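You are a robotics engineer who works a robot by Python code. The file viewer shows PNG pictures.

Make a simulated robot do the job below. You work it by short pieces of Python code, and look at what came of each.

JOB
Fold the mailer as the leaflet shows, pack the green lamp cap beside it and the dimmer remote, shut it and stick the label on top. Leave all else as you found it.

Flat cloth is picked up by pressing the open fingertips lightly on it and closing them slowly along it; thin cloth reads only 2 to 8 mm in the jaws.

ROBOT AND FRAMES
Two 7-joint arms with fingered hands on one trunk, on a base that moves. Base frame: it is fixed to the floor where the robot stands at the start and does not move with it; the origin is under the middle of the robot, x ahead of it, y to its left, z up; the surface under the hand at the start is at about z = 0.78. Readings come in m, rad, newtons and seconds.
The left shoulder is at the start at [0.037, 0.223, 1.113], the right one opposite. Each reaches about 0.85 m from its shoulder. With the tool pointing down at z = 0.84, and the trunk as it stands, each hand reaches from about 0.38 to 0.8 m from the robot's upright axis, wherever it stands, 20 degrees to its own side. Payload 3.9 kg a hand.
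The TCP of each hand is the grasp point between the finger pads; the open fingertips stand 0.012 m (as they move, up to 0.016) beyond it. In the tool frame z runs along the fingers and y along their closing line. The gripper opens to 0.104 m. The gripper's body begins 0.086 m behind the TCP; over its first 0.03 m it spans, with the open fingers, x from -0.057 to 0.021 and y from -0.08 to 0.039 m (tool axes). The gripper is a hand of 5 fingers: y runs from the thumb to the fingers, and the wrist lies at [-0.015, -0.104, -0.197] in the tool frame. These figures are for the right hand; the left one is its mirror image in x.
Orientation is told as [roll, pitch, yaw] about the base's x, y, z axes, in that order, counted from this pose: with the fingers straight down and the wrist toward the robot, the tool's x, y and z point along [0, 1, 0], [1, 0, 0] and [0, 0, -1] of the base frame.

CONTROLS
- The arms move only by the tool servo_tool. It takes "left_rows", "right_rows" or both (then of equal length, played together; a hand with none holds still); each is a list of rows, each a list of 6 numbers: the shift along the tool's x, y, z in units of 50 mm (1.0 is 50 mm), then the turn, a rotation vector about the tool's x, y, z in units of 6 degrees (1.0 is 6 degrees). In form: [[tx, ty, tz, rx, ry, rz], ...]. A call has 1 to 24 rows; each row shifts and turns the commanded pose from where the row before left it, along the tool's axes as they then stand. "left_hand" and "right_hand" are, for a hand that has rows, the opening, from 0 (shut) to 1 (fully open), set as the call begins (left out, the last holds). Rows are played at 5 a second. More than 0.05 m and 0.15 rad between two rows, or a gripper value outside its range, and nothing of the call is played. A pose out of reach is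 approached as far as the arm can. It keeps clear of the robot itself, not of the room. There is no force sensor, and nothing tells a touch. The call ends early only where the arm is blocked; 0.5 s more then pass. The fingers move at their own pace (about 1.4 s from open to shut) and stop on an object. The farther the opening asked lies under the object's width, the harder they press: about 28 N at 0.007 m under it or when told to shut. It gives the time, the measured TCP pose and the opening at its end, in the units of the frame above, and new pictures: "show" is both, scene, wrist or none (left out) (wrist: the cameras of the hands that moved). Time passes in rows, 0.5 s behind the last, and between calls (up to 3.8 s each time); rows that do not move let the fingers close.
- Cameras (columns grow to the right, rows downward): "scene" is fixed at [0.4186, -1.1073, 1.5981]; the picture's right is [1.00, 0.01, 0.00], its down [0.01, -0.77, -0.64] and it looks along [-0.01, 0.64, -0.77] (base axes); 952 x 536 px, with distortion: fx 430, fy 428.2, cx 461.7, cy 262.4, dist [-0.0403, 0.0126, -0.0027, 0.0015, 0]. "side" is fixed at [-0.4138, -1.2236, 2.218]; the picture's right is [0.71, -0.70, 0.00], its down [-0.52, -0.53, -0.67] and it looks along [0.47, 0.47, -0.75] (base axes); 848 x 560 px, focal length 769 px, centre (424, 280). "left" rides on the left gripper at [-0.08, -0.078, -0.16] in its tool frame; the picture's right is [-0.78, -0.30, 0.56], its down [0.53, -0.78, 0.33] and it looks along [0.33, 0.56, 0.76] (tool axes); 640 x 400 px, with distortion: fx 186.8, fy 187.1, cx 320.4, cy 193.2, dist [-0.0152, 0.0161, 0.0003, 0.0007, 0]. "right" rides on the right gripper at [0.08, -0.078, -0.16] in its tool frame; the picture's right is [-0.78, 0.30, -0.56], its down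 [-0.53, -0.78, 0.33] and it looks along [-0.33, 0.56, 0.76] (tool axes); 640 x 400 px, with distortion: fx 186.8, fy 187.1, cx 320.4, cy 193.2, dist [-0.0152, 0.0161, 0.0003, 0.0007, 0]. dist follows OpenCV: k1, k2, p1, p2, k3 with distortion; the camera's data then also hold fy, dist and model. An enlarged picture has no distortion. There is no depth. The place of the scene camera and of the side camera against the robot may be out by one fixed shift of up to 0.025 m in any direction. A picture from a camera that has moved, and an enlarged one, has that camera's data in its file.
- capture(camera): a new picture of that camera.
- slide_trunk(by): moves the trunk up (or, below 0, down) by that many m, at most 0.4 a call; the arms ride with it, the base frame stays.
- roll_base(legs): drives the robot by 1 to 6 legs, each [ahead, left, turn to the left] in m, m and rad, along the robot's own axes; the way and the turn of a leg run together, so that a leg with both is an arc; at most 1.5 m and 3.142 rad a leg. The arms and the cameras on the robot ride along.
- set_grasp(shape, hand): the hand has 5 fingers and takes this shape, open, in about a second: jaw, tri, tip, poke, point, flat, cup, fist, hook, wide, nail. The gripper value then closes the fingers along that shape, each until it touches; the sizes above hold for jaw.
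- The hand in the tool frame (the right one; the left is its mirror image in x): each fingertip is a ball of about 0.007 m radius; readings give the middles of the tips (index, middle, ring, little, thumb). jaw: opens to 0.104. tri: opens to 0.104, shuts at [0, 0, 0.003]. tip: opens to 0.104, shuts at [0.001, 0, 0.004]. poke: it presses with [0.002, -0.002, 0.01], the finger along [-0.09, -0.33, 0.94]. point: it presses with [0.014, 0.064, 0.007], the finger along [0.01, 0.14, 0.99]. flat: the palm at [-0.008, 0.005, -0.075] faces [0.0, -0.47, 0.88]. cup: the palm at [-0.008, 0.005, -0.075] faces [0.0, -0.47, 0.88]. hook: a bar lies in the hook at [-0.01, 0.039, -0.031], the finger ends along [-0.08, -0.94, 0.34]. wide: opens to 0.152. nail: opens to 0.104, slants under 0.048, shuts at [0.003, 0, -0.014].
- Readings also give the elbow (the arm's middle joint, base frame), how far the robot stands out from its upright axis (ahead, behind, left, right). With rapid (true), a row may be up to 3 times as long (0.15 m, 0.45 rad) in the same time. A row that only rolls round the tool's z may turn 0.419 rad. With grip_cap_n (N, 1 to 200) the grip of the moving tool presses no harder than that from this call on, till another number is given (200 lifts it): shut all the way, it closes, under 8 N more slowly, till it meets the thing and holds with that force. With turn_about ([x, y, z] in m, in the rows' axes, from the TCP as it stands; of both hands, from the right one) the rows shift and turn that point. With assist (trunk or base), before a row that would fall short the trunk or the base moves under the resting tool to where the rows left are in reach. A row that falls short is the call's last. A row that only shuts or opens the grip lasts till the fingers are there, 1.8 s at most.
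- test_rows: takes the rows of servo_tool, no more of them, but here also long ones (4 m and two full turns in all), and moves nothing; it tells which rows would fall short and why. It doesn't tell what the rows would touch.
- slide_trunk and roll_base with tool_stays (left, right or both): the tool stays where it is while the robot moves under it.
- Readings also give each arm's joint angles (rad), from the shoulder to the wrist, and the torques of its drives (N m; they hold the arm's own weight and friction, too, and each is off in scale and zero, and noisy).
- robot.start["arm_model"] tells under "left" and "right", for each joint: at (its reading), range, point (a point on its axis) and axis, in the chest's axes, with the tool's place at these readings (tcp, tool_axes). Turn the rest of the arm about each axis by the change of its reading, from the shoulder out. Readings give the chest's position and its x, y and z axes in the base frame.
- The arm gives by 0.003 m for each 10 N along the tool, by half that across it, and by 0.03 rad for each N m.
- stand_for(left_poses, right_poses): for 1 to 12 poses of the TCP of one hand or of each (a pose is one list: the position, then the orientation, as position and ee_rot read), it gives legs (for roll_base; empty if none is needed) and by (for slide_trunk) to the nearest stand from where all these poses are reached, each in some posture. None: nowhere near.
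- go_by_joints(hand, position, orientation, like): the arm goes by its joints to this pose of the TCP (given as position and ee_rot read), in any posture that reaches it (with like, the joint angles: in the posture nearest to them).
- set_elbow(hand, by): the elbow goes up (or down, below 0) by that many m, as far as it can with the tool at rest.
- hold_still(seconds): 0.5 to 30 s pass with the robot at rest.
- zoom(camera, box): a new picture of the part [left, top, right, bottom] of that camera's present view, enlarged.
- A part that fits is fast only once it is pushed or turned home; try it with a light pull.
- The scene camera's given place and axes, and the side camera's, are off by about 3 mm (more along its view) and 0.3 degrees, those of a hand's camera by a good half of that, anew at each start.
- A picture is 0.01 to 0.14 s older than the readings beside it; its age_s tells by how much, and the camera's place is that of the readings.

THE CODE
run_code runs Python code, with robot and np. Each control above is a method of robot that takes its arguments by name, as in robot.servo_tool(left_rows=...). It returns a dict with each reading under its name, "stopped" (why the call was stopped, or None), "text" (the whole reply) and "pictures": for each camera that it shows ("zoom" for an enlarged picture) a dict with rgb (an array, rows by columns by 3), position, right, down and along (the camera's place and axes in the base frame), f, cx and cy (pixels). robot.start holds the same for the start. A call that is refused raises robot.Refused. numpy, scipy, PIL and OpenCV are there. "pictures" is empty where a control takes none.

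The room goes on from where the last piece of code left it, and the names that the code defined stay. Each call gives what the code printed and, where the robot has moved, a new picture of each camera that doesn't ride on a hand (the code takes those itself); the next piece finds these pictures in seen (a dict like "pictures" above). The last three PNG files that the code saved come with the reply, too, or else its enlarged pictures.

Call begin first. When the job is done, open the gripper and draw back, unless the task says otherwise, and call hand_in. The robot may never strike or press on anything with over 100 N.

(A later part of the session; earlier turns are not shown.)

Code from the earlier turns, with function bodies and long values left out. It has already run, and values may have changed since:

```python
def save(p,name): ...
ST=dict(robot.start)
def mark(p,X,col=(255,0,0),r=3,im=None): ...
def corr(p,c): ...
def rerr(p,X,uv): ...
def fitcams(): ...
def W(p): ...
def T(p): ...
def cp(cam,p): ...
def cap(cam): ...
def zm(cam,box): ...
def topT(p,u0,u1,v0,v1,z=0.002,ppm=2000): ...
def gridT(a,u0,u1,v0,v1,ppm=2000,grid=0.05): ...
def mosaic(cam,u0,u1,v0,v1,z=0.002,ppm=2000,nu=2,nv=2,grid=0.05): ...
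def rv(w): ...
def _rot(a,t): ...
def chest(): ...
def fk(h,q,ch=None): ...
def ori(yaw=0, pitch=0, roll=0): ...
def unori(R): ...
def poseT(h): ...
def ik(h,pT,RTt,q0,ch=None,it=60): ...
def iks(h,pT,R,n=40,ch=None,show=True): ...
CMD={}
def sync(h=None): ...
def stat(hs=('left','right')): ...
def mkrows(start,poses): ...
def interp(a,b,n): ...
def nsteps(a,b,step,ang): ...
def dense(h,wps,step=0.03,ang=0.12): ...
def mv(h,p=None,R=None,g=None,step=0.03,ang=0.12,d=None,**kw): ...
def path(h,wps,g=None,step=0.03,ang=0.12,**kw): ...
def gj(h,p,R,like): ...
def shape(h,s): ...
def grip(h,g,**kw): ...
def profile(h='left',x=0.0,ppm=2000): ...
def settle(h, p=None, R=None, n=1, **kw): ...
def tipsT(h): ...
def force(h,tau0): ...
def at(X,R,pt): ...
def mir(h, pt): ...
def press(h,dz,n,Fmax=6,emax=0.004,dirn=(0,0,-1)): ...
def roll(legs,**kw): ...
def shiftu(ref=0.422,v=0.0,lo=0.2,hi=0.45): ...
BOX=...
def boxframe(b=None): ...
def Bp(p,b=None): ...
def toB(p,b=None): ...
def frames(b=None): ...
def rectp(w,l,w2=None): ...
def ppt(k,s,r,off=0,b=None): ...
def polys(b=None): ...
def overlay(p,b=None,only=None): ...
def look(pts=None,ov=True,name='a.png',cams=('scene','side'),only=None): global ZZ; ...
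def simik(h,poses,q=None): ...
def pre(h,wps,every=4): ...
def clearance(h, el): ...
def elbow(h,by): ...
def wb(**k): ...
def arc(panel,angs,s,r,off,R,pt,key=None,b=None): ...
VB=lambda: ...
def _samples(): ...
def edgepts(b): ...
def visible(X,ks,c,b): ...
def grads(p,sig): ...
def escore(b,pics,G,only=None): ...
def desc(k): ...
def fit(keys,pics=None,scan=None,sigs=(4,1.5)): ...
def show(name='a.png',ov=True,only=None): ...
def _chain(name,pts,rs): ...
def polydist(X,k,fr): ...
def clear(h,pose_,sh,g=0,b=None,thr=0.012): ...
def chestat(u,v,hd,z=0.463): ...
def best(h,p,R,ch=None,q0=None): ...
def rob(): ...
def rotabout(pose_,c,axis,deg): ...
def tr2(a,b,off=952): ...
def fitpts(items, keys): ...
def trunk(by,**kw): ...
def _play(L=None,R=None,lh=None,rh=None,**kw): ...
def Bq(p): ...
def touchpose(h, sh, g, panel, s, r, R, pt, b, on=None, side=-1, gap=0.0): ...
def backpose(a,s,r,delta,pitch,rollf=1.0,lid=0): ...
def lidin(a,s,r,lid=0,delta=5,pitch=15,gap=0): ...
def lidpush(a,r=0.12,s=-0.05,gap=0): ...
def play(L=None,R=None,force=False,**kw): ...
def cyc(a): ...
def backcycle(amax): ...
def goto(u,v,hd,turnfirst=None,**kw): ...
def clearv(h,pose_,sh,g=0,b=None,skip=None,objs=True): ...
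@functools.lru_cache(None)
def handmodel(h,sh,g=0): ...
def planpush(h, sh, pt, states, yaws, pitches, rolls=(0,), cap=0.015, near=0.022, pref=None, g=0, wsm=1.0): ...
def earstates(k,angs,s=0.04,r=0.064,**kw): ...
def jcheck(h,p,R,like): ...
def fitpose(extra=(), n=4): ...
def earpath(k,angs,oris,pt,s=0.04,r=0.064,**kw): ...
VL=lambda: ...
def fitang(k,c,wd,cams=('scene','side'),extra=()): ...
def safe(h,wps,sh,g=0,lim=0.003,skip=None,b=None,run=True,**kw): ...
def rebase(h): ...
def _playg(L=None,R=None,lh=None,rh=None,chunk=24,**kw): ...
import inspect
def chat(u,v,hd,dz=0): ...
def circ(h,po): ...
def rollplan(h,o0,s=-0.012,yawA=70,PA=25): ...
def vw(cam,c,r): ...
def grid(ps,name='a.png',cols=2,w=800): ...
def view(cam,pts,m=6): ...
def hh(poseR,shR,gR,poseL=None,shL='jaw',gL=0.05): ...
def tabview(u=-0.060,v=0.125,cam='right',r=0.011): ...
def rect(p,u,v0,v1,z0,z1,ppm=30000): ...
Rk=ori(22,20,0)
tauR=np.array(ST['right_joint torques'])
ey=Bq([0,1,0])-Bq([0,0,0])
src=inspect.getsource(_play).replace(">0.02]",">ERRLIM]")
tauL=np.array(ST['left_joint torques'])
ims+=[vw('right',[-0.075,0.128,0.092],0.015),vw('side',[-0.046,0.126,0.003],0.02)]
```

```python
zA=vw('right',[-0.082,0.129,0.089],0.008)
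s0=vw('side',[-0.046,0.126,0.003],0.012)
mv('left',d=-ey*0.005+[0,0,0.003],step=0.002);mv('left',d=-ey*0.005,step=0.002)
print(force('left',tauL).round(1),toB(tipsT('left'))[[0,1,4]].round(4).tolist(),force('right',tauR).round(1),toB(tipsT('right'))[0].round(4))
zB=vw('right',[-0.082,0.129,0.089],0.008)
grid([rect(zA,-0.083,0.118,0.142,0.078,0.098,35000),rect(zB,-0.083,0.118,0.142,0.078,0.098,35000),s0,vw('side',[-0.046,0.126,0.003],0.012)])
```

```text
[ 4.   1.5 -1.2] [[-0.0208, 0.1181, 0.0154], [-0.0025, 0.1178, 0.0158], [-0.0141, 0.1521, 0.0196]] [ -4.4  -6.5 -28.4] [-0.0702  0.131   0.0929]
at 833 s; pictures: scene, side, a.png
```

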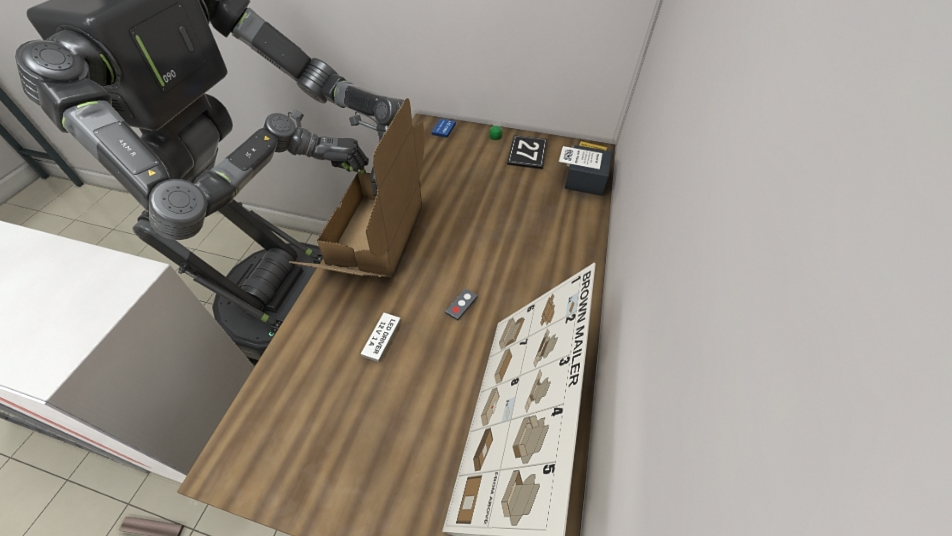

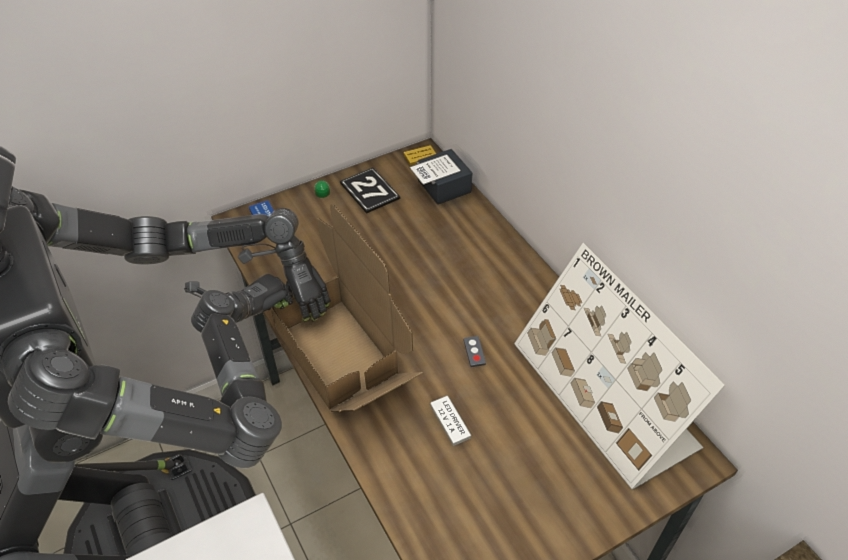

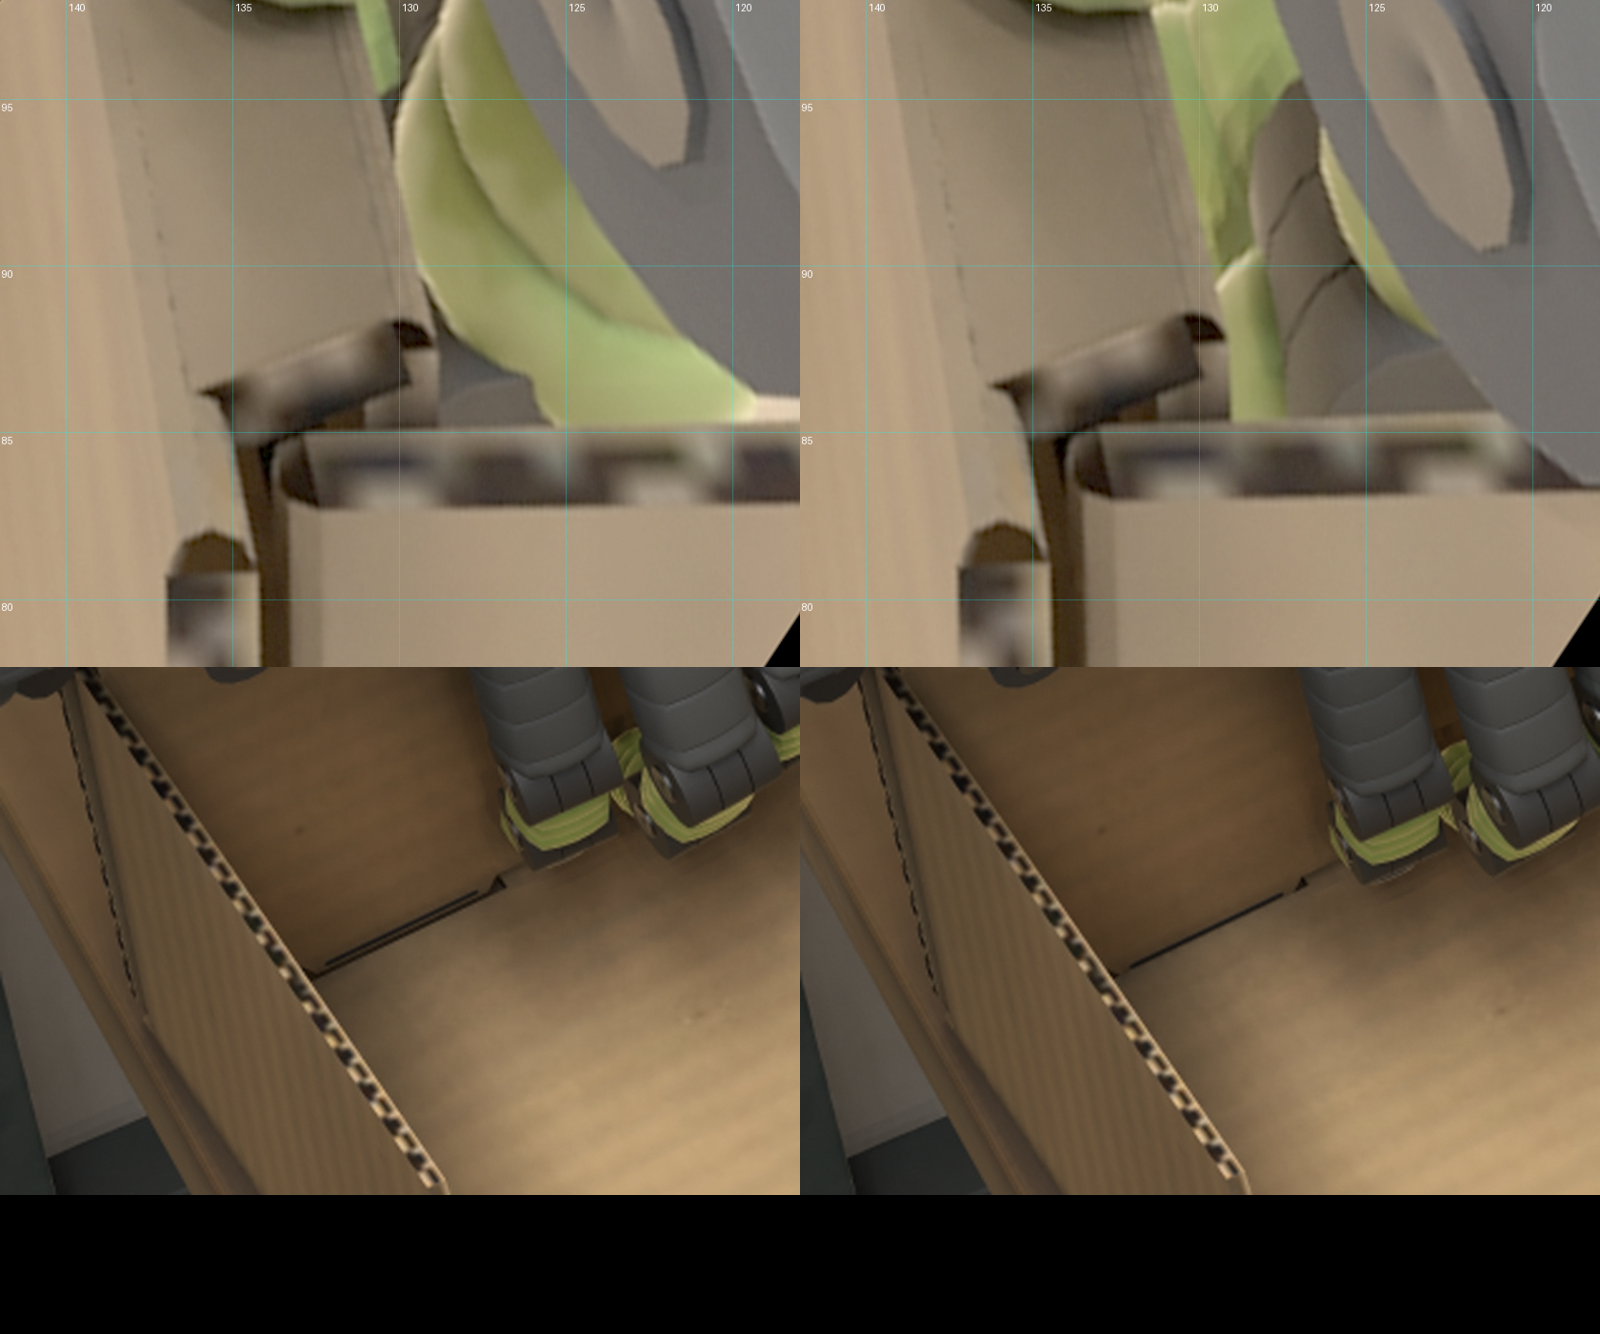

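```python
mv('left',d=ey*0.011+[0,0,0.002],step=0.004)
print(force('left',tauL).round(1),toB(tipsT('left'))[[0,1,4]].round(4).tolist())
ims=[]
for k in range(4):
    play(L=[(CMD['left'][0]+[0,0,-0.0018],CMD['left'][1])],R=[(CMD['right'][0]+[0.0003,0,-0.003],CMD['right'][1])])
    F=force('right',tauR);print(force('left',tauL).round(1),toB(tipsT('left'))[0].round(4),F.round(1),toB(tipsT('right'))[0].round(4),np.array(ST['right_fingertips'])[0])
    if k%2: ims+=[rect(vw('right',[-0.082,0.129,0.089],0.008),-0.083,0.118,0.142,0.078,0.098,35000),vw('side',[-0.046,0.126,0.003],0.012)]
    if np.linalg.norm(F)>48: break
grid(ims)
```

```text
[0.7 7.6 0.3] [[-0.0202, 0.1231, 0.0166], [-0.0037, 0.1225, 0.017], [-0.0135, 0.1606, 0.0219]]
[ 1.5  8.1 -0.5] [-0.0203  0.1235  0.0169] [ -4.4  -8.6 -27.9] [-0.0693  0.133   0.0903] [0.0018 0.0027 0.0038]
[ 3.4  8.  -2.1] [-0.0205  0.1256  0.0148] [ -6.9 -13.1 -30. ] [-0.0683  0.1343  0.0906] [0.0013 0.0039 0.0041]
[ 3.9  7.4 -4. ] [-0.0208  0.127   0.0146] [ -8.5 -16.3 -32.6] [-0.068   0.1358  0.0891] [0.0013 0.0039 0.0041]
[ 3.5  6.9 -5.1] [-0.0203  0.1265  0.0134] [ -9.5 -18.3 -36.5] [-0.0685  0.137   0.0898] [0.0013 0.0039 0.0041]
at 837 s; pictures: scene, side, a.png
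```

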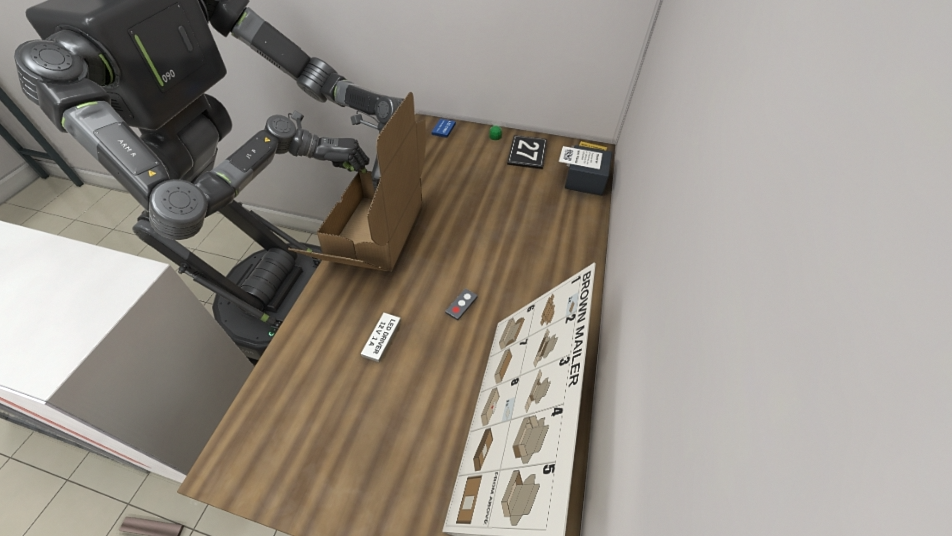

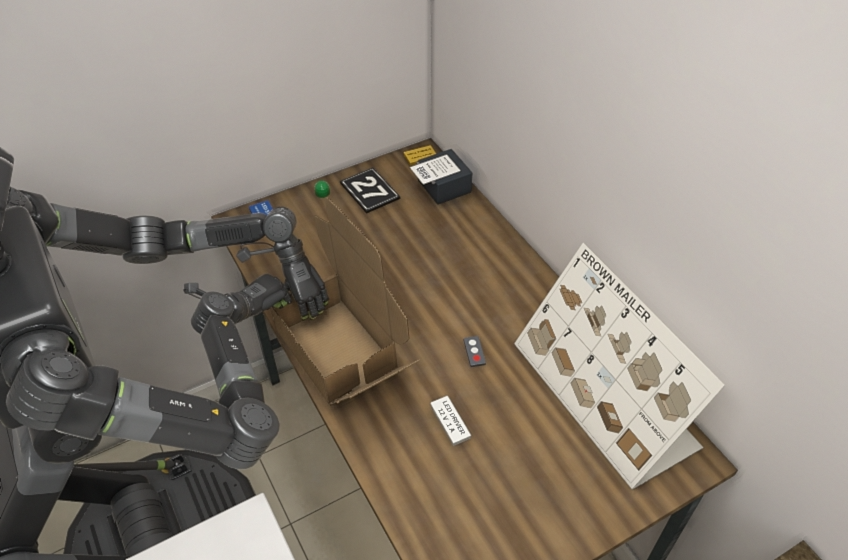

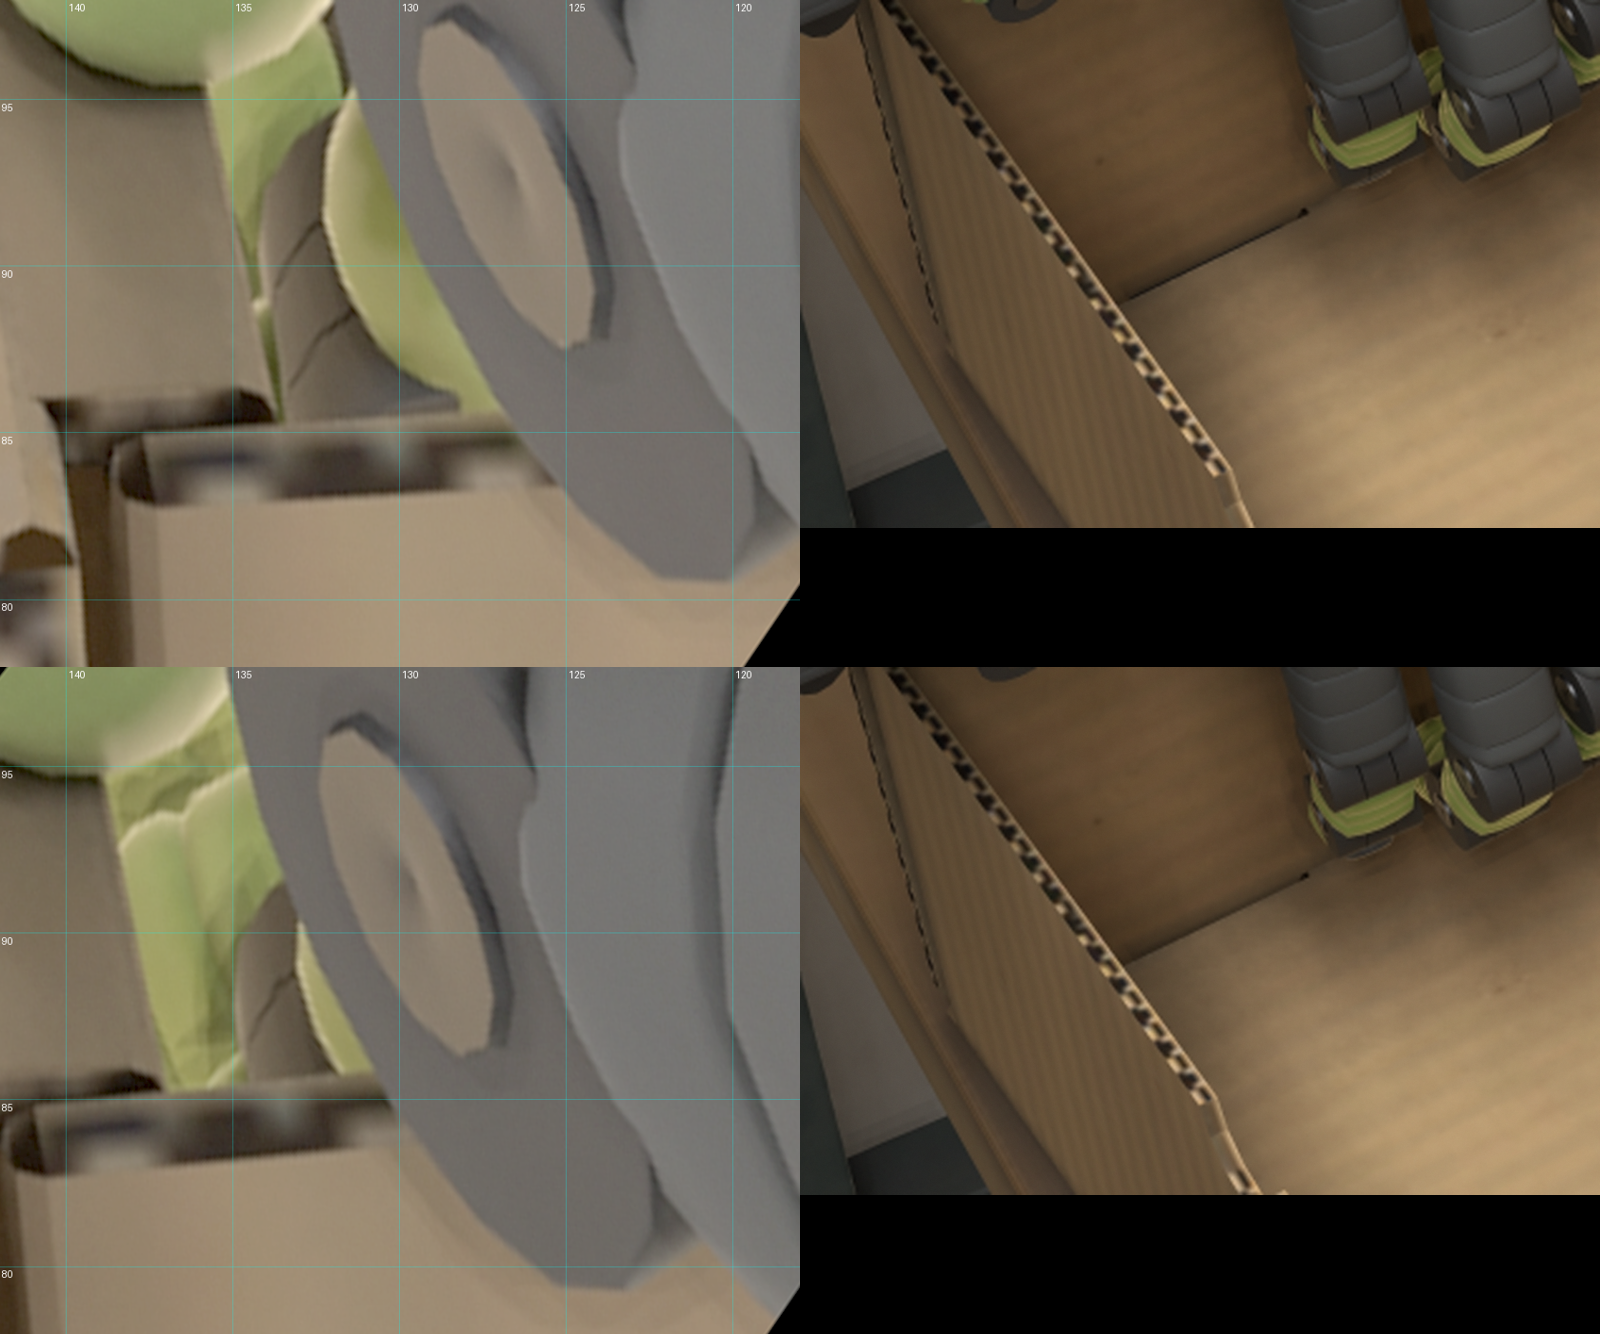

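```python
mv('right',d=[0,0,0.014],step=0.002)
mv('left',d=-ey*0.006+[0,0,0.008],step=0.002)
mv('right',d=[0,0,0.016],step=0.002)
print(force('left',tauL).round(1),toB(tipsT('left'))[[0,1,4]].round(4).tolist(),force('right',tauR).round(1),toB(tipsT('right'))[0].round(4))
mv('right',d=[0,0,0.015],step=0.003)
mv('left',d=-ey*0.006+[0,0,0.004],step=0.002,g=0.35);mv('left')
print(force('left',tauL).round(1),toB(tipsT('left'))[[0,1,4]].round(4).tolist(),force('right',tauR).round(1),toB(tipsT('right'))[0].round(4))
ERRLIM=0.02
grid([rect(vw('right',[-0.082,0.129,0.089],0.008),-0.083,0.118,0.142,0.078,0.098,35000),vw('side',[0,0.126,0.03],0.07)]);stat()
```

```text
[ 3.7  1.8 -1.3] [[-0.0184, 0.1231, 0.0172], [0.0001, 0.1225, 0.0183], [-0.0111, 0.1582, 0.0217]] [ 0.  -0.3 -3.9] [-0.0615  0.1306  0.0913]
[ 4.   1.1 -1.8] [[-0.0208, 0.1085, 0.0205], [-0.0036, 0.109, 0.021], [-0.0141, 0.1598, 0.0265]] [-1. -1. -0.] [-0.0681  0.1289  0.1054]
l p[-0.1135  0.0102  0.029 ] o[-87.7  -5.2   0. ] w0.0358 el[-0.38  0.22  0.21] q[ 0.75  0.19 -0.62  1.16  1.02 -1.43 -1.07] err[-0.6 -0.  -0.6] 0.2deg
r p[-0.1675  0.0007  0.1094] o[21.7 20.1  0.1] w0.0000 el[-0.35 -0.38  0.26] q[ 0.96  0.38 -1.5   1.92  0.03 -1.22  1.29] err[-0.2 -1.5  1. ] 0.3deg
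at 848 s; pictures: scene, side, a.png
```

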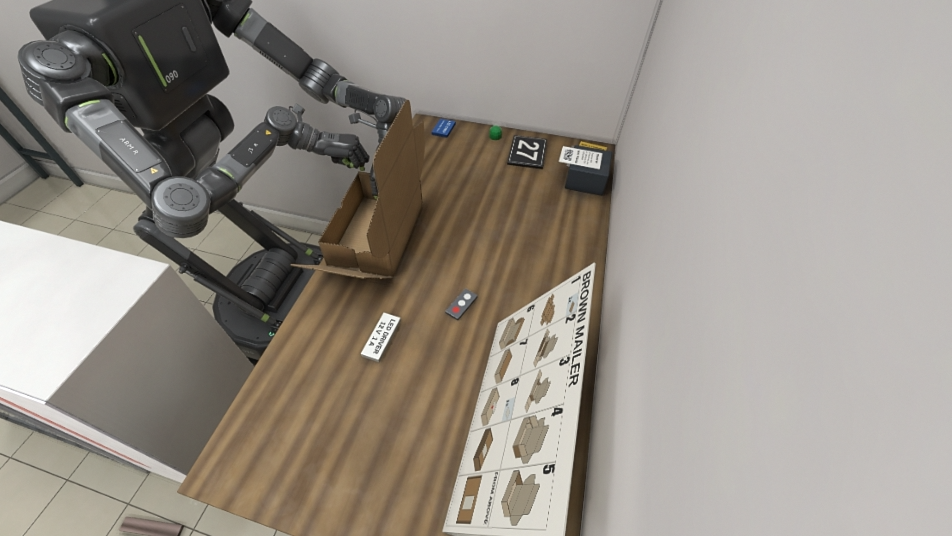

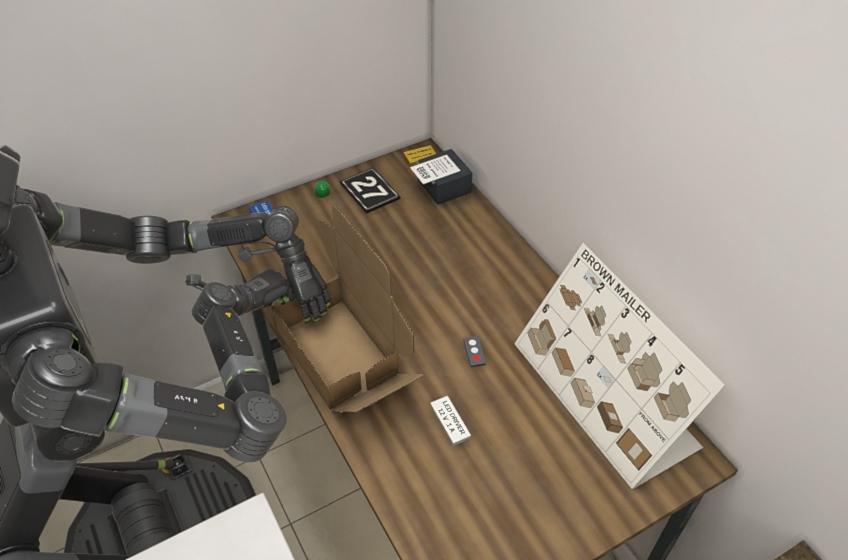

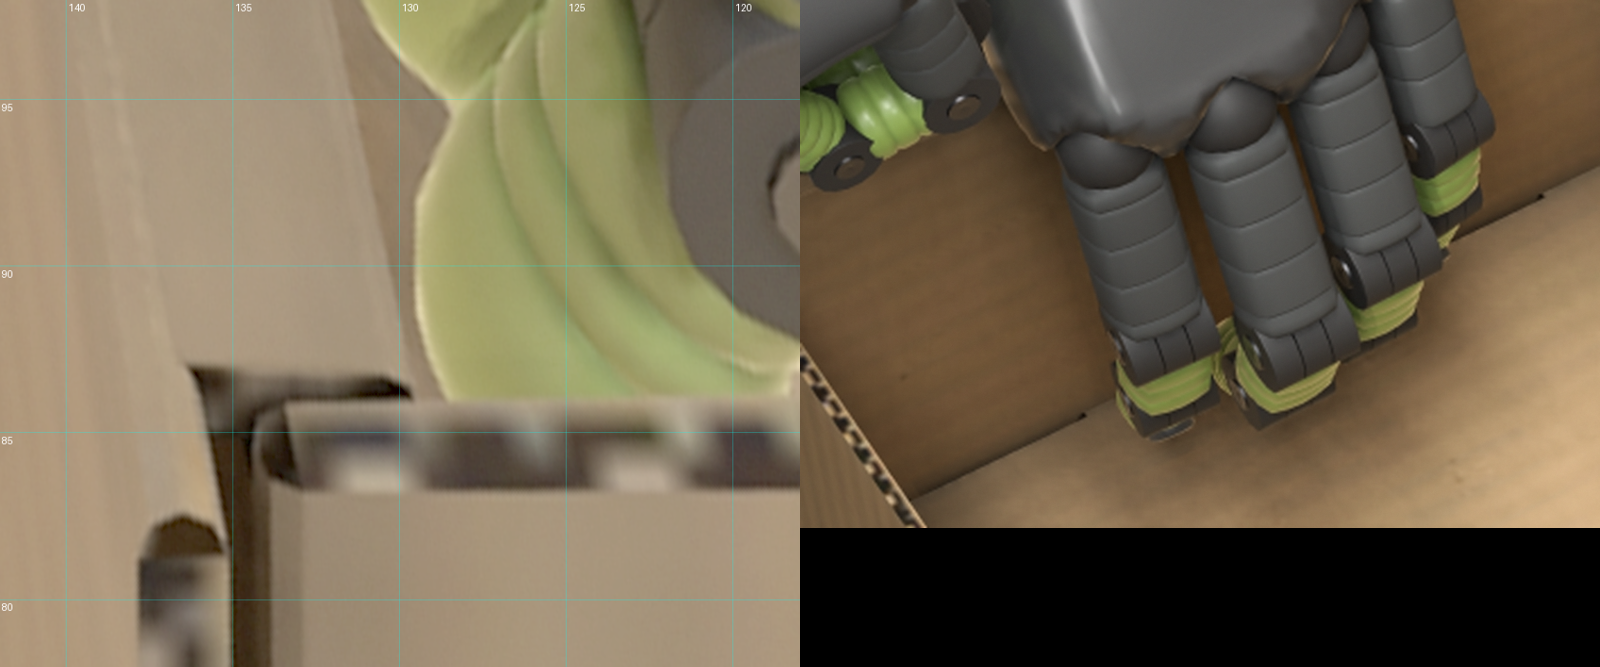

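```python
BOX.update(oL=90,sL=92,iL=88,eFL=90,eBL=90)
safe('right',[(CMD['right'][0]+[-0.03,-0.01,0.03],Rk),(np.array([-0.25,-0.15,0.17]),ori(35,15,0))],'poke',chunk=3)
look();fitpose(['F','B']);
mv('left',Bq([-0.002,0.135,0.028]),ori(-90,-3,0),step=0.01)
print(toB(tipsT('left')).round(3))
goto(-0.62,0.01,0,tool_stays='left')
wps=[(CMD['left'][0]+[0,0.012+0.18,0],ori(-90,-3,0))];pre('left',wps)
path('left',wps,step=0.016,chunk=4)
mv('left',d=[0,-0.012,0])
BOX['v']+=0.18;BOX['yaw']=0;look();fit(['u','v','yaw'],scan={'v':0.015,'u':0.01});fitpose(['F','B','oR']);show();stat()
```

```text
pose {'u': -0.0891, 'v': -0.1184, 'yaw': 3.4, 'F': 89.8, 'B': 90.4} 552
[[-0.01   0.111  0.019]
 [ 0.007  0.111  0.02 ]
 [ 0.023  0.109  0.024]
 [ 0.039  0.105  0.035]
 [-0.001  0.163  0.024]]
None robot at [-0.6236  0.0076] -0.1
0 [ 0.8   0.11 -0.62  1.01  1.04 -1.39 -1.15] e0.000 el [-0.36  0.26  0.22] wr [-0.08  0.14  0.23]
4 [ 0.76  0.31 -0.54  1.06  1.14 -1.48 -1.29] e0.000 el [-0.38  0.32  0.22] wr [-0.08  0.25  0.23]
6 [ 0.76  0.39 -0.5   1.04  1.19 -1.51 -1.38] e0.000 el [-0.38  0.35  0.23] wr [-0.08  0.3   0.23]
fit {'u': -0.1014, 'v': 0.0652, 'yaw': -2.3} 518
pose {'u': -0.1001, 'v': 0.0661, 'yaw': -2.2, 'F': 90.2, 'B': 90.7, 'oR': 48.9} 619
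l p[-0.099   0.196   0.0274] o[-89.8  -3.3  -0.2] w0.0368 el[-0.39  0.34  0.23] q[ 0.76  0.37 -0.5   1.04  1.17 -1.51 -1.36] err[ 0.1 -0.2 -0.6] 0.4deg
r p[-0.2507 -0.0918  0.1692] o[34.7 15.1  0.3] w0.0000 el[-0.44 -0.48  0.35] q[ 1.06  1.02 -1.47  2.41  0.4  -0.95  1.03] err[ 0.5  0.5 -1.5] 0.1deg
at 859 s; pictures: scene, side, a.png
```

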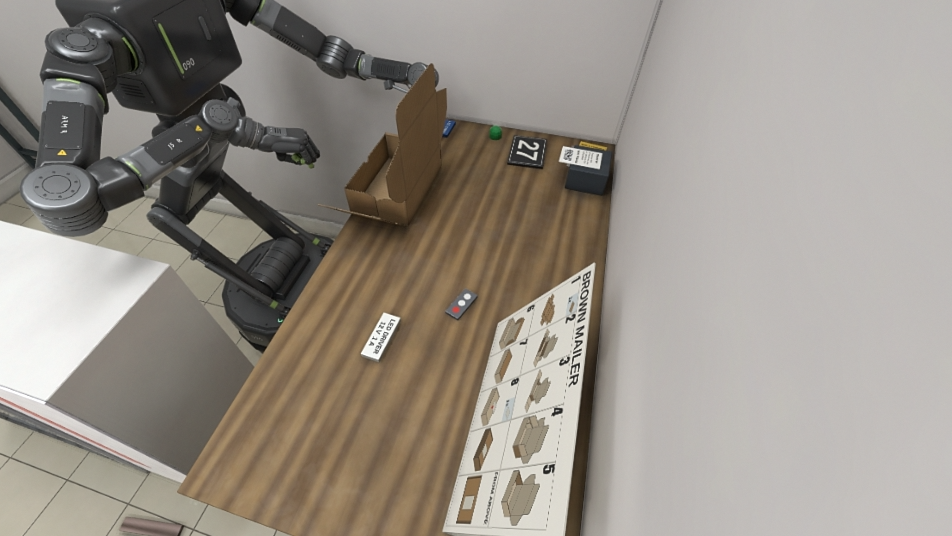

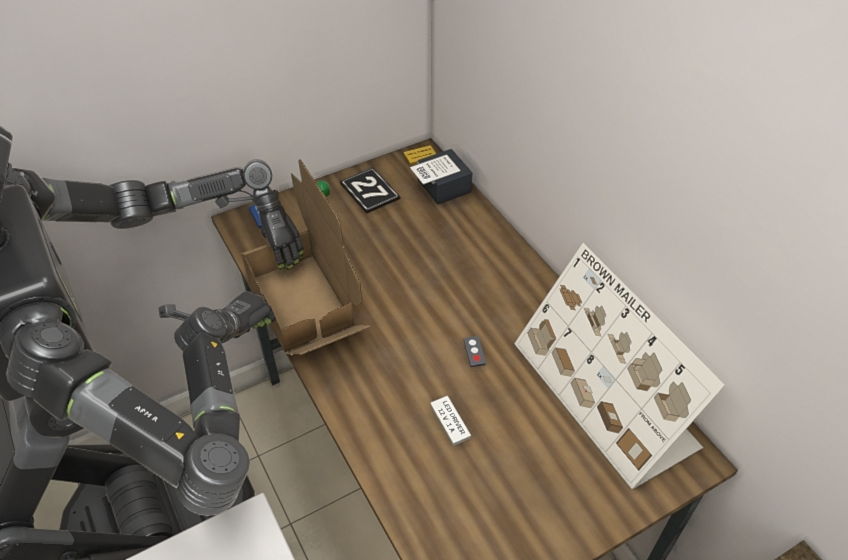

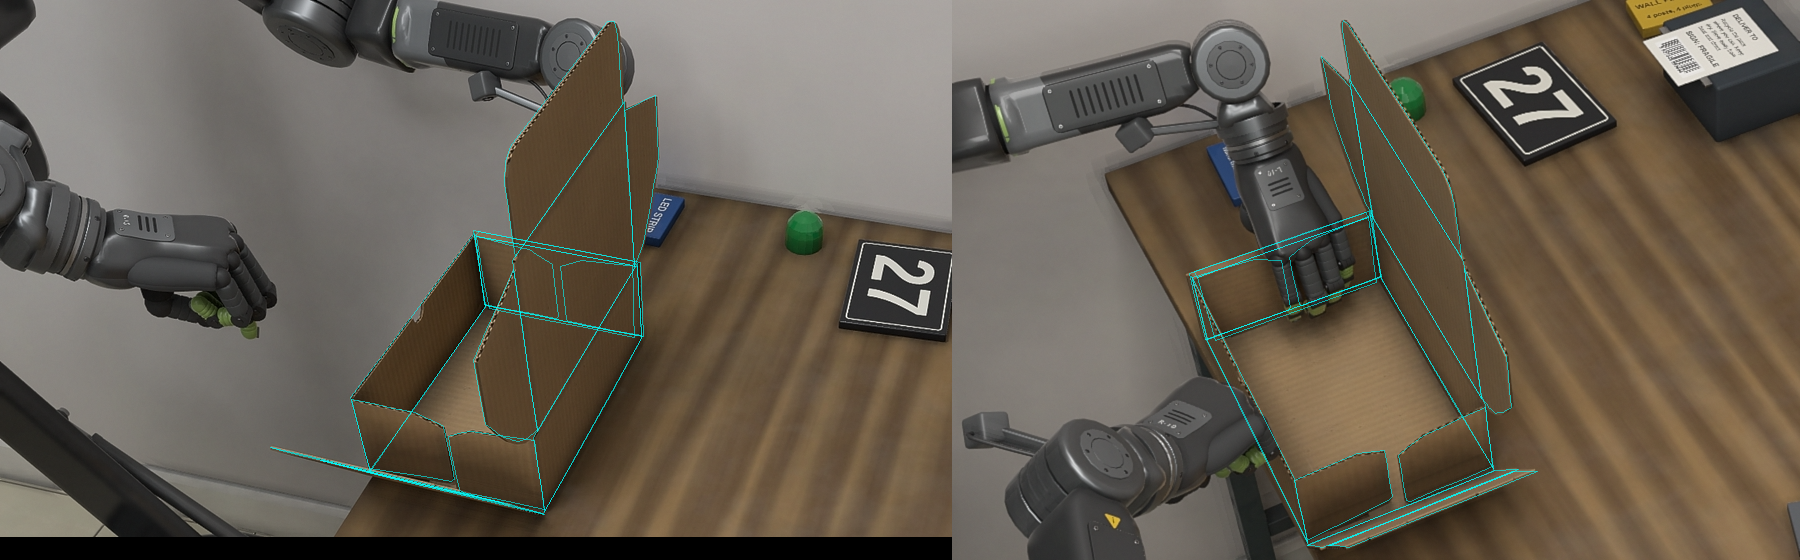

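```python
yb=BOX['yaw']
safe('left',[(CMD['left'][0]+[-0.008,0,0.1],ori(-90,0,0)),(Bq([-0.015,0.035,0.125]),ori(-90+yb,0,0))],'jaw',0.35,chunk=4)
grip('left',0.7,grip_cap_n=200)
safe('left',[(Bq([-0.015,0.035,0.03]),ori(-90+yb,0,-1))],'jaw',0.7,chunk=4)
rebase('left');mv('left',Bq([-0.015,0.035,0.0165]),ori(-90+yb,0,-1));press('left',0.0035,4,Fmax=16,emax=0.007)
shape('right','jaw');grip('right',0.7)
def rollplan(h,o0,s=-0.012,yawA=70,PA=25):
    k='L' if h=='left' else 'R';sg=-1 if h=='left' else 1;out=[]
    def hp(g):
        nm,P,r=handmodel(h,'jaw',g);return P[list(nm).index('middle_tip')],P[list(nm).index('thumb_tip')]
    S_=[(o0+(90-o0)*t,30*t,0.05,yawA+(90-yawA)*t,PA,0.7) for t in np.linspace(0,1,5)]
    S_+=[(90,tot,0.05+0.007*(tot-30)/75,90,PA*max(0,(90-tot)/60),0.7) for tot in(45,60,75,90,105)]
    for o,tot,r,yw,P_,g in S_:
        b=wb(**{'o'+k:o,'s'+k:tot/2,'i'+k:tot/2});R=ori(sg*yw+BOX['yaw'],P_,0)
        po=touchpose(h,'jaw',g,'i'+k,s+0.011,r,R,hp(g)[0],b,on=['i'+k]);out.append((po,g,b,(round(o),round(tot))))
    for tot,r in((120,0.059),(132,0.0615),(144,0.064),(156,0.0665),(168,0.069),(180,0.072)):
        b=wb(**{'o'+k:90,'s'+k:tot/2,'i'+k:tot/2});R=ori(sg*90+BOX['yaw'],0,0)
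        X=ppt('i'+k,s+0.011,r,-0.008,b);sep=0.1325+0.0085-abs(toB(X)[1]);g=round((sep-0.015)/0.104,3)
        out.append((at(X,R,hp(g)[0]),g,b,(90,tot)))
    return out
RP=rollplan('right',49,s=0.0)
for po,g,b,lab in RP: print(lab,g,toB(po[0]).round(3),clear('right',po,'jaw',g,b,thr=0.014))
p,R=RP[0][0]
wps=[(np.array([-0.19,-0.2,0.2]),ori(55,18,0)),(p+[0,-0.022,0.10],R),(p+[0,-0.018,0.0],R)]
pre('right',wps+[x[0] for x in RP])
```

```text
rebase left [ 1.  -0.1  0.2] [ 0.11 -0.17  0.2 ]
[-113.8  101.7   13. ] [ 0.7 -0.1  1. ] [-0.5 -0.8 -1. ] [ 9.7  9.4 13.5 26.4 11.3] [0. 0. 0. 0. 0.]
[-113.8  101.7    9.5] [0.6 0.1 2. ] [-1.2 -0.5 -3.1] [ 7.5  8.3 11.1 23.8  8.6] [0.  1.5 0.  0.  0. ]
[-113.8  101.7    6. ] [ 0.8 -0.4  5.2] [-3.1  0.3 -7.9] [ 7.4  9.3 11.2 24.1  8. ] [0.  2.6 0.  0.  0. ]
[-113.8  101.7    2.5] [ 1.6 -1.5  8.1] [ -0.   -0.9 -15.7] [ 6.7  8.5 10.5 23.4  7.1] [0.  2.6 0.  0.  2.2]
(49, 0) 0.7 [-0.013 -0.29   0.071] iR/middle:0
(59, 8) 0.7 [-0.01  -0.258  0.104] iR/middle:0
(70, 15) 0.7 [-0.007 -0.223  0.123] iR/middle:0
(80, 22) 0.7 [-0.004 -0.187  0.13 ] iR/middle:-0
(90, 30) 0.7 [ 0.    -0.154  0.128] iR/middle_tip:0
(90, 45) 0.7 [ 0.    -0.142  0.127] iR/middle_tip:0
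(90, 60) 0.7 [ 0.    -0.131  0.123] iR/middle_tip:-0
(90, 75) 0.7 [ 0.    -0.122  0.115] iR/middle_tip:-0
(90, 90) 0.7 [ 0.    -0.115  0.106] iR/middle_tip:0
(90, 105) 0.7 [ 0.    -0.113  0.09 ] iR/index_tip:-0
(90, 120) 0.526 [ 0.    -0.106  0.073] oR/thumb_tip:-2 iR/index_tip:-1 eBR/thumb_tip:1 sR/thumb:3 eFR/thumb_tip:10
(90, 132) 0.49 [ 0.    -0.108  0.06 ] oR/thumb_tip:-2 iR/index_tip:-1 eBR/thumb_tip:0 sR/thumb:3 eFR/thumb_tip:10
(90, 144) 0.425 [ 0.    -0.111  0.048] oR/thumb_tip:-2 iR/index_tip:-1 eBR/thumb_tip:0 sR/thumb:4 eFR/thumb_tip:10
(90, 156) 0.334 [ 0.    -0.116  0.036] oR/thumb_tip:-2 iR/index_tip:-1 eBR/thumb_tip:0 sR/thumb:5 eFR/thumb_tip:10
(90, 168) 0.218 [ 0.    -0.121  0.027] oR/thumb_tip:-3 iR/ring_tip:-2 eBR/thumb_tip:0 sR/thumb:6 eFR/thumb_tip:9
(90, 180) 0.082 [ 0.    -0.127  0.021] iR/little_tip:-5 oR/thumb_tip:-3 eFR/index_tip:-3 eBR/thumb_tip:-0 sR/palm:8 base/index_tip:10 table/index_tip:11
0 [ 1.12  1.13 -1.48  2.35  0.55 -0.75  0.88] e0.000 el [-0.47 -0.5   0.37] wr [-0.35 -0.22  0.34]
4 [ 1.41  1.3  -1.66  2.    1.87 -0.45 -0.54] e0.000 el [-0.5  -0.52  0.42] wr [-0.27 -0.34  0.36]
8 [ 1.11  1.09 -1.41  1.43  2.56 -0.8  -1.5 ] e0.000 el [-0.46 -0.49  0.37] wr [-0.18 -0.41  0.28]
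12 [ 0.97  0.98 -1.4   1.31  2.61 -0.74 -1.66] e0.000 el [-0.44 -0.47  0.33] wr [-0.18 -0.39  0.21]
16 [ 1.14  0.87 -1.46  1.34  2.52 -0.83 -1.52] e0.000 el [-0.4  -0.45  0.35] wr [-0.14 -0.33  0.26]
20 [ 1.2   0.67 -1.48  1.19  2.49 -0.95 -1.54] e0.000 el [-0.36 -0.4   0.34] wr [-0.1  -0.27  0.26]
24 [ 1.46  0.47 -1.82  1.24  2.16 -0.83 -1.06] e0.000 el [-0.31 -0.34  0.4 ] wr [-0.09 -0.15  0.3 ]
28 [ 1.34  0.41 -1.82  1.12  2.16 -0.79 -1.16] e0.000 el [-0.31 -0.32  0.37] wr [-0.09 -0.15  0.25]
31 [ 1.28  0.42 -1.8   1.07  2.17 -0.79 -1.24] e0.000 el [-0.32 -0.33  0.35] wr [-0.09 -0.17  0.22]
at 873 s; pictures: scene, side
```

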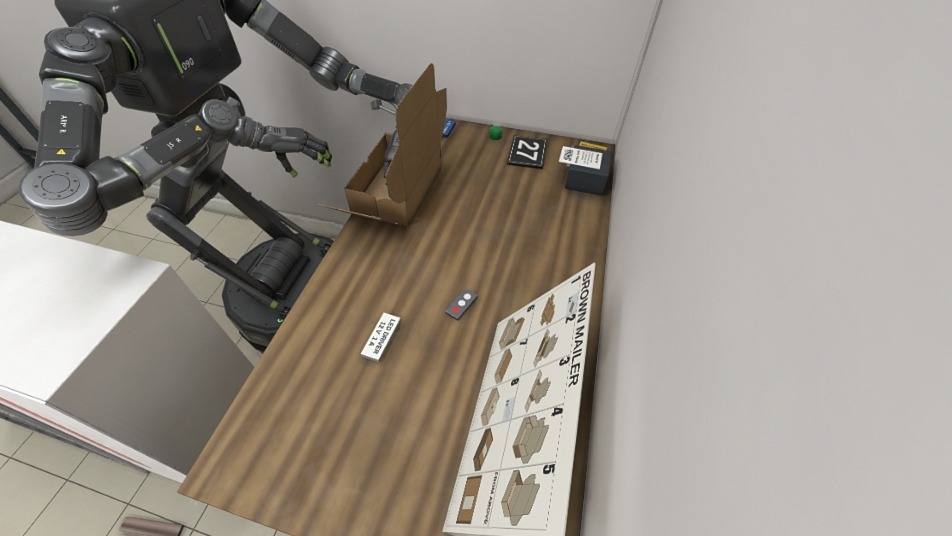

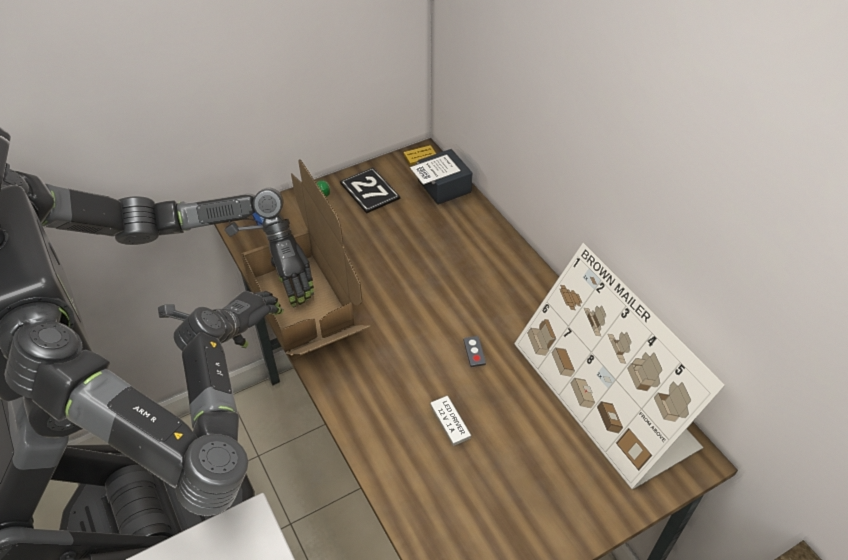

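```python
safe('right',wps[:1],'jaw',0.7,chunk=3);elbow('right',-0.09)
safe('right',wps[1:],'jaw',0.7,chunk=3)
rebase('right');stat(['right'])
path('right',[x[0] for x in RP[:7]],step=0.012,chunk=5)
BOX.update(oR=90,sR=30,iR=30);look();fit(['oR','sR','iR'],scan={'iR':20});show();stat()
save(vw('left',[-0.02,-0.1,0.08],0.09),'b.png')
```

```text
None
r p[-0.1886 -0.1975  0.1997] o[55.  18.  -0.2] w0.0733 el[-0.52 -0.51  0.33] q[ 0.59  1.16 -0.67  2.02  1.57 -0.76 -0.42] err[ 1.4  2.5 -0.3] 0.2deg
rebase right [ 0.1  1.9 -0.4] [-0.02 -0.19 -0.1 ]
r p[-0.1242 -0.239   0.0724] o[67.8 25.1 -0.2] w0.0733 el[-0.47 -0.46  0.27] q[ 0.63  0.89 -0.8   1.3   2.16 -0.94 -1.45] err[0.6 0.4 0.3] 0.1deg
fit {'oR': 95.0, 'sR': 50.0, 'iR': 14.9} 301
l p[-0.1143  0.0994  0.0113] o[-92.    0.3  -0.7] w0.0702 el[-0.38  0.3   0.21] q[ 0.74  0.23 -0.56  1.04  1.15 -1.43 -1.29] err[-0.5 -2.3  8.8] 0.5deg
r p[-0.1046 -0.0644  0.1262] o[87.8 12.4  0.2] w0.0731 el[-0.35 -0.37  0.31] q[ 1.06  0.55 -1.14  1.26  1.86 -1.09 -1.11] err[0.7 0.2 1.9] 0.2deg
at 890 s; pictures: scene, side, a.png, b.png
```

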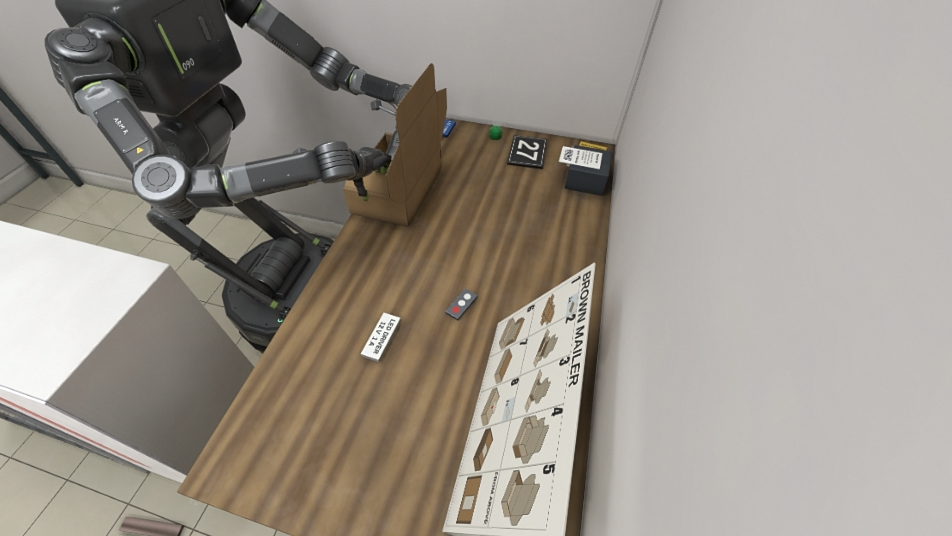

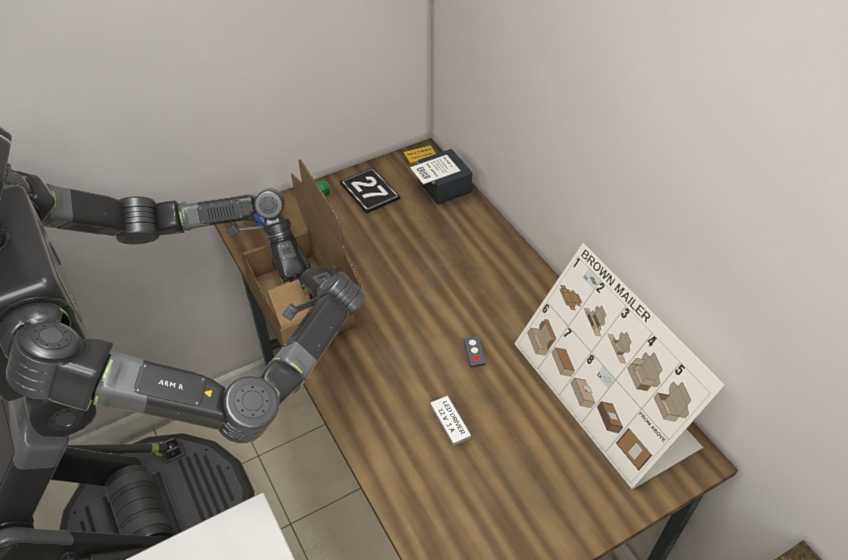

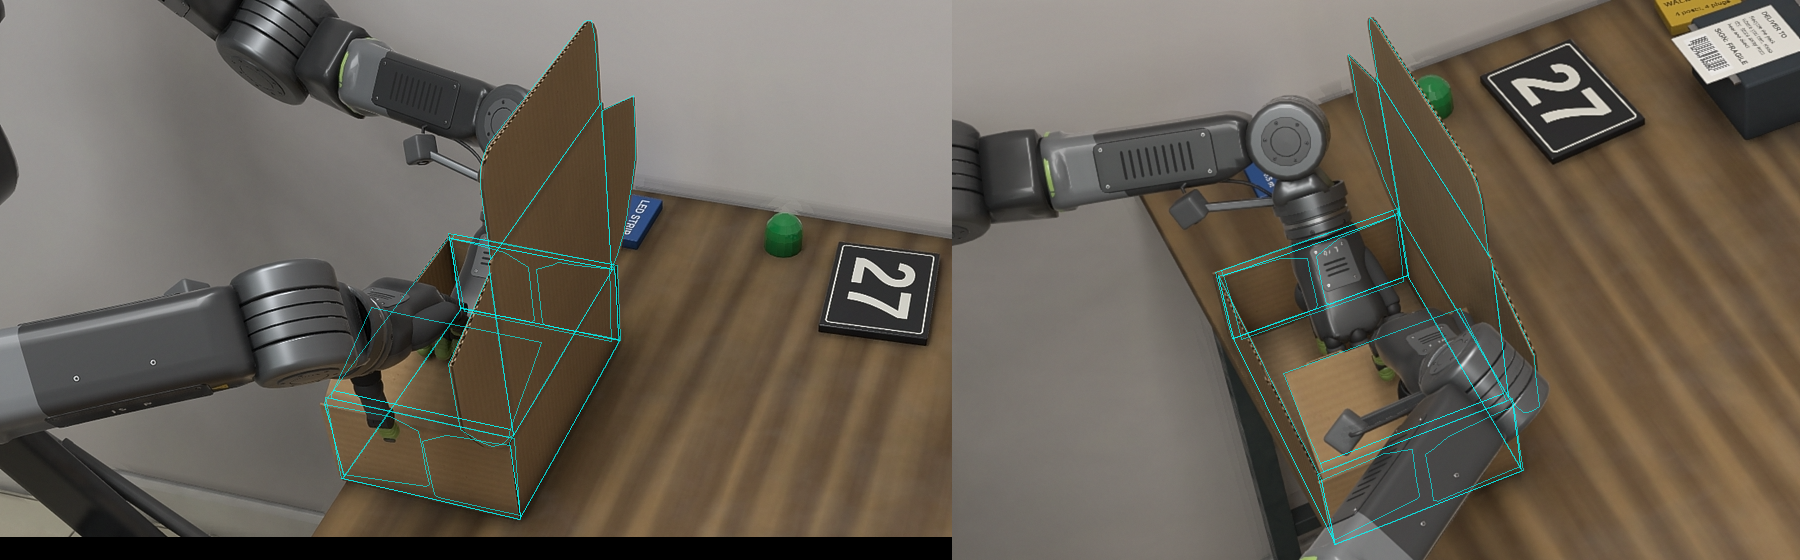

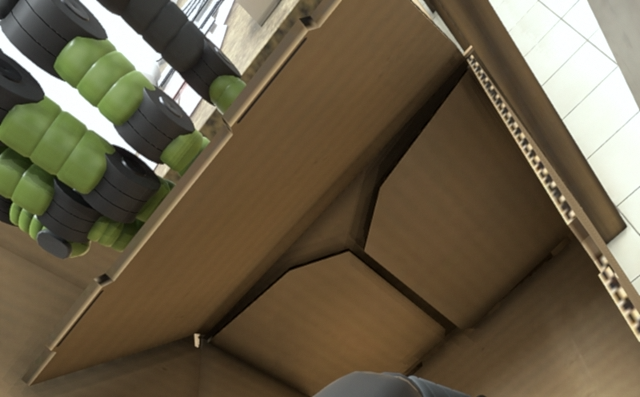

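```python
path('right',[x[0] for x in RP[7:10]],step=0.01,chunk=5)
BOX.update(oR=90,sR=60,iR=45);stat();print(toB(tipsT('right')).round(3))
grid([vw('left',[-0.02,-0.1,0.08],0.09),vw('right',[-0.02,-0.1,0.08],0.09),vw('scene',[0,-0.1,0.06],0.12),vw('side',[0,-0.1,0.06],0.12)])
```

```text
l p[-0.1143  0.0996  0.0113] o[-92.    0.3  -0.7] w0.0702 el[-0.38  0.29  0.21] q[ 0.74  0.23 -0.56  1.04  1.15 -1.43 -1.29] err[-0.5 -2.1  8.8] 0.5deg
r p[-0.1036 -0.0476  0.0946] o[87.8  0.1 -0.2] w0.0739 el[-0.33 -0.34  0.31] q[ 1.13  0.45 -1.27  1.23  1.66 -1.09 -0.94] err[ 1.  -0.7  2.9] 0.2deg
[[-0.005 -0.071  0.089]
 [ 0.012 -0.07   0.089]
 [ 0.029 -0.07   0.093]
 [ 0.044 -0.069  0.107]
 [ 0.001 -0.158  0.089]]
at 893 s; pictures: scene, side, a.png
```

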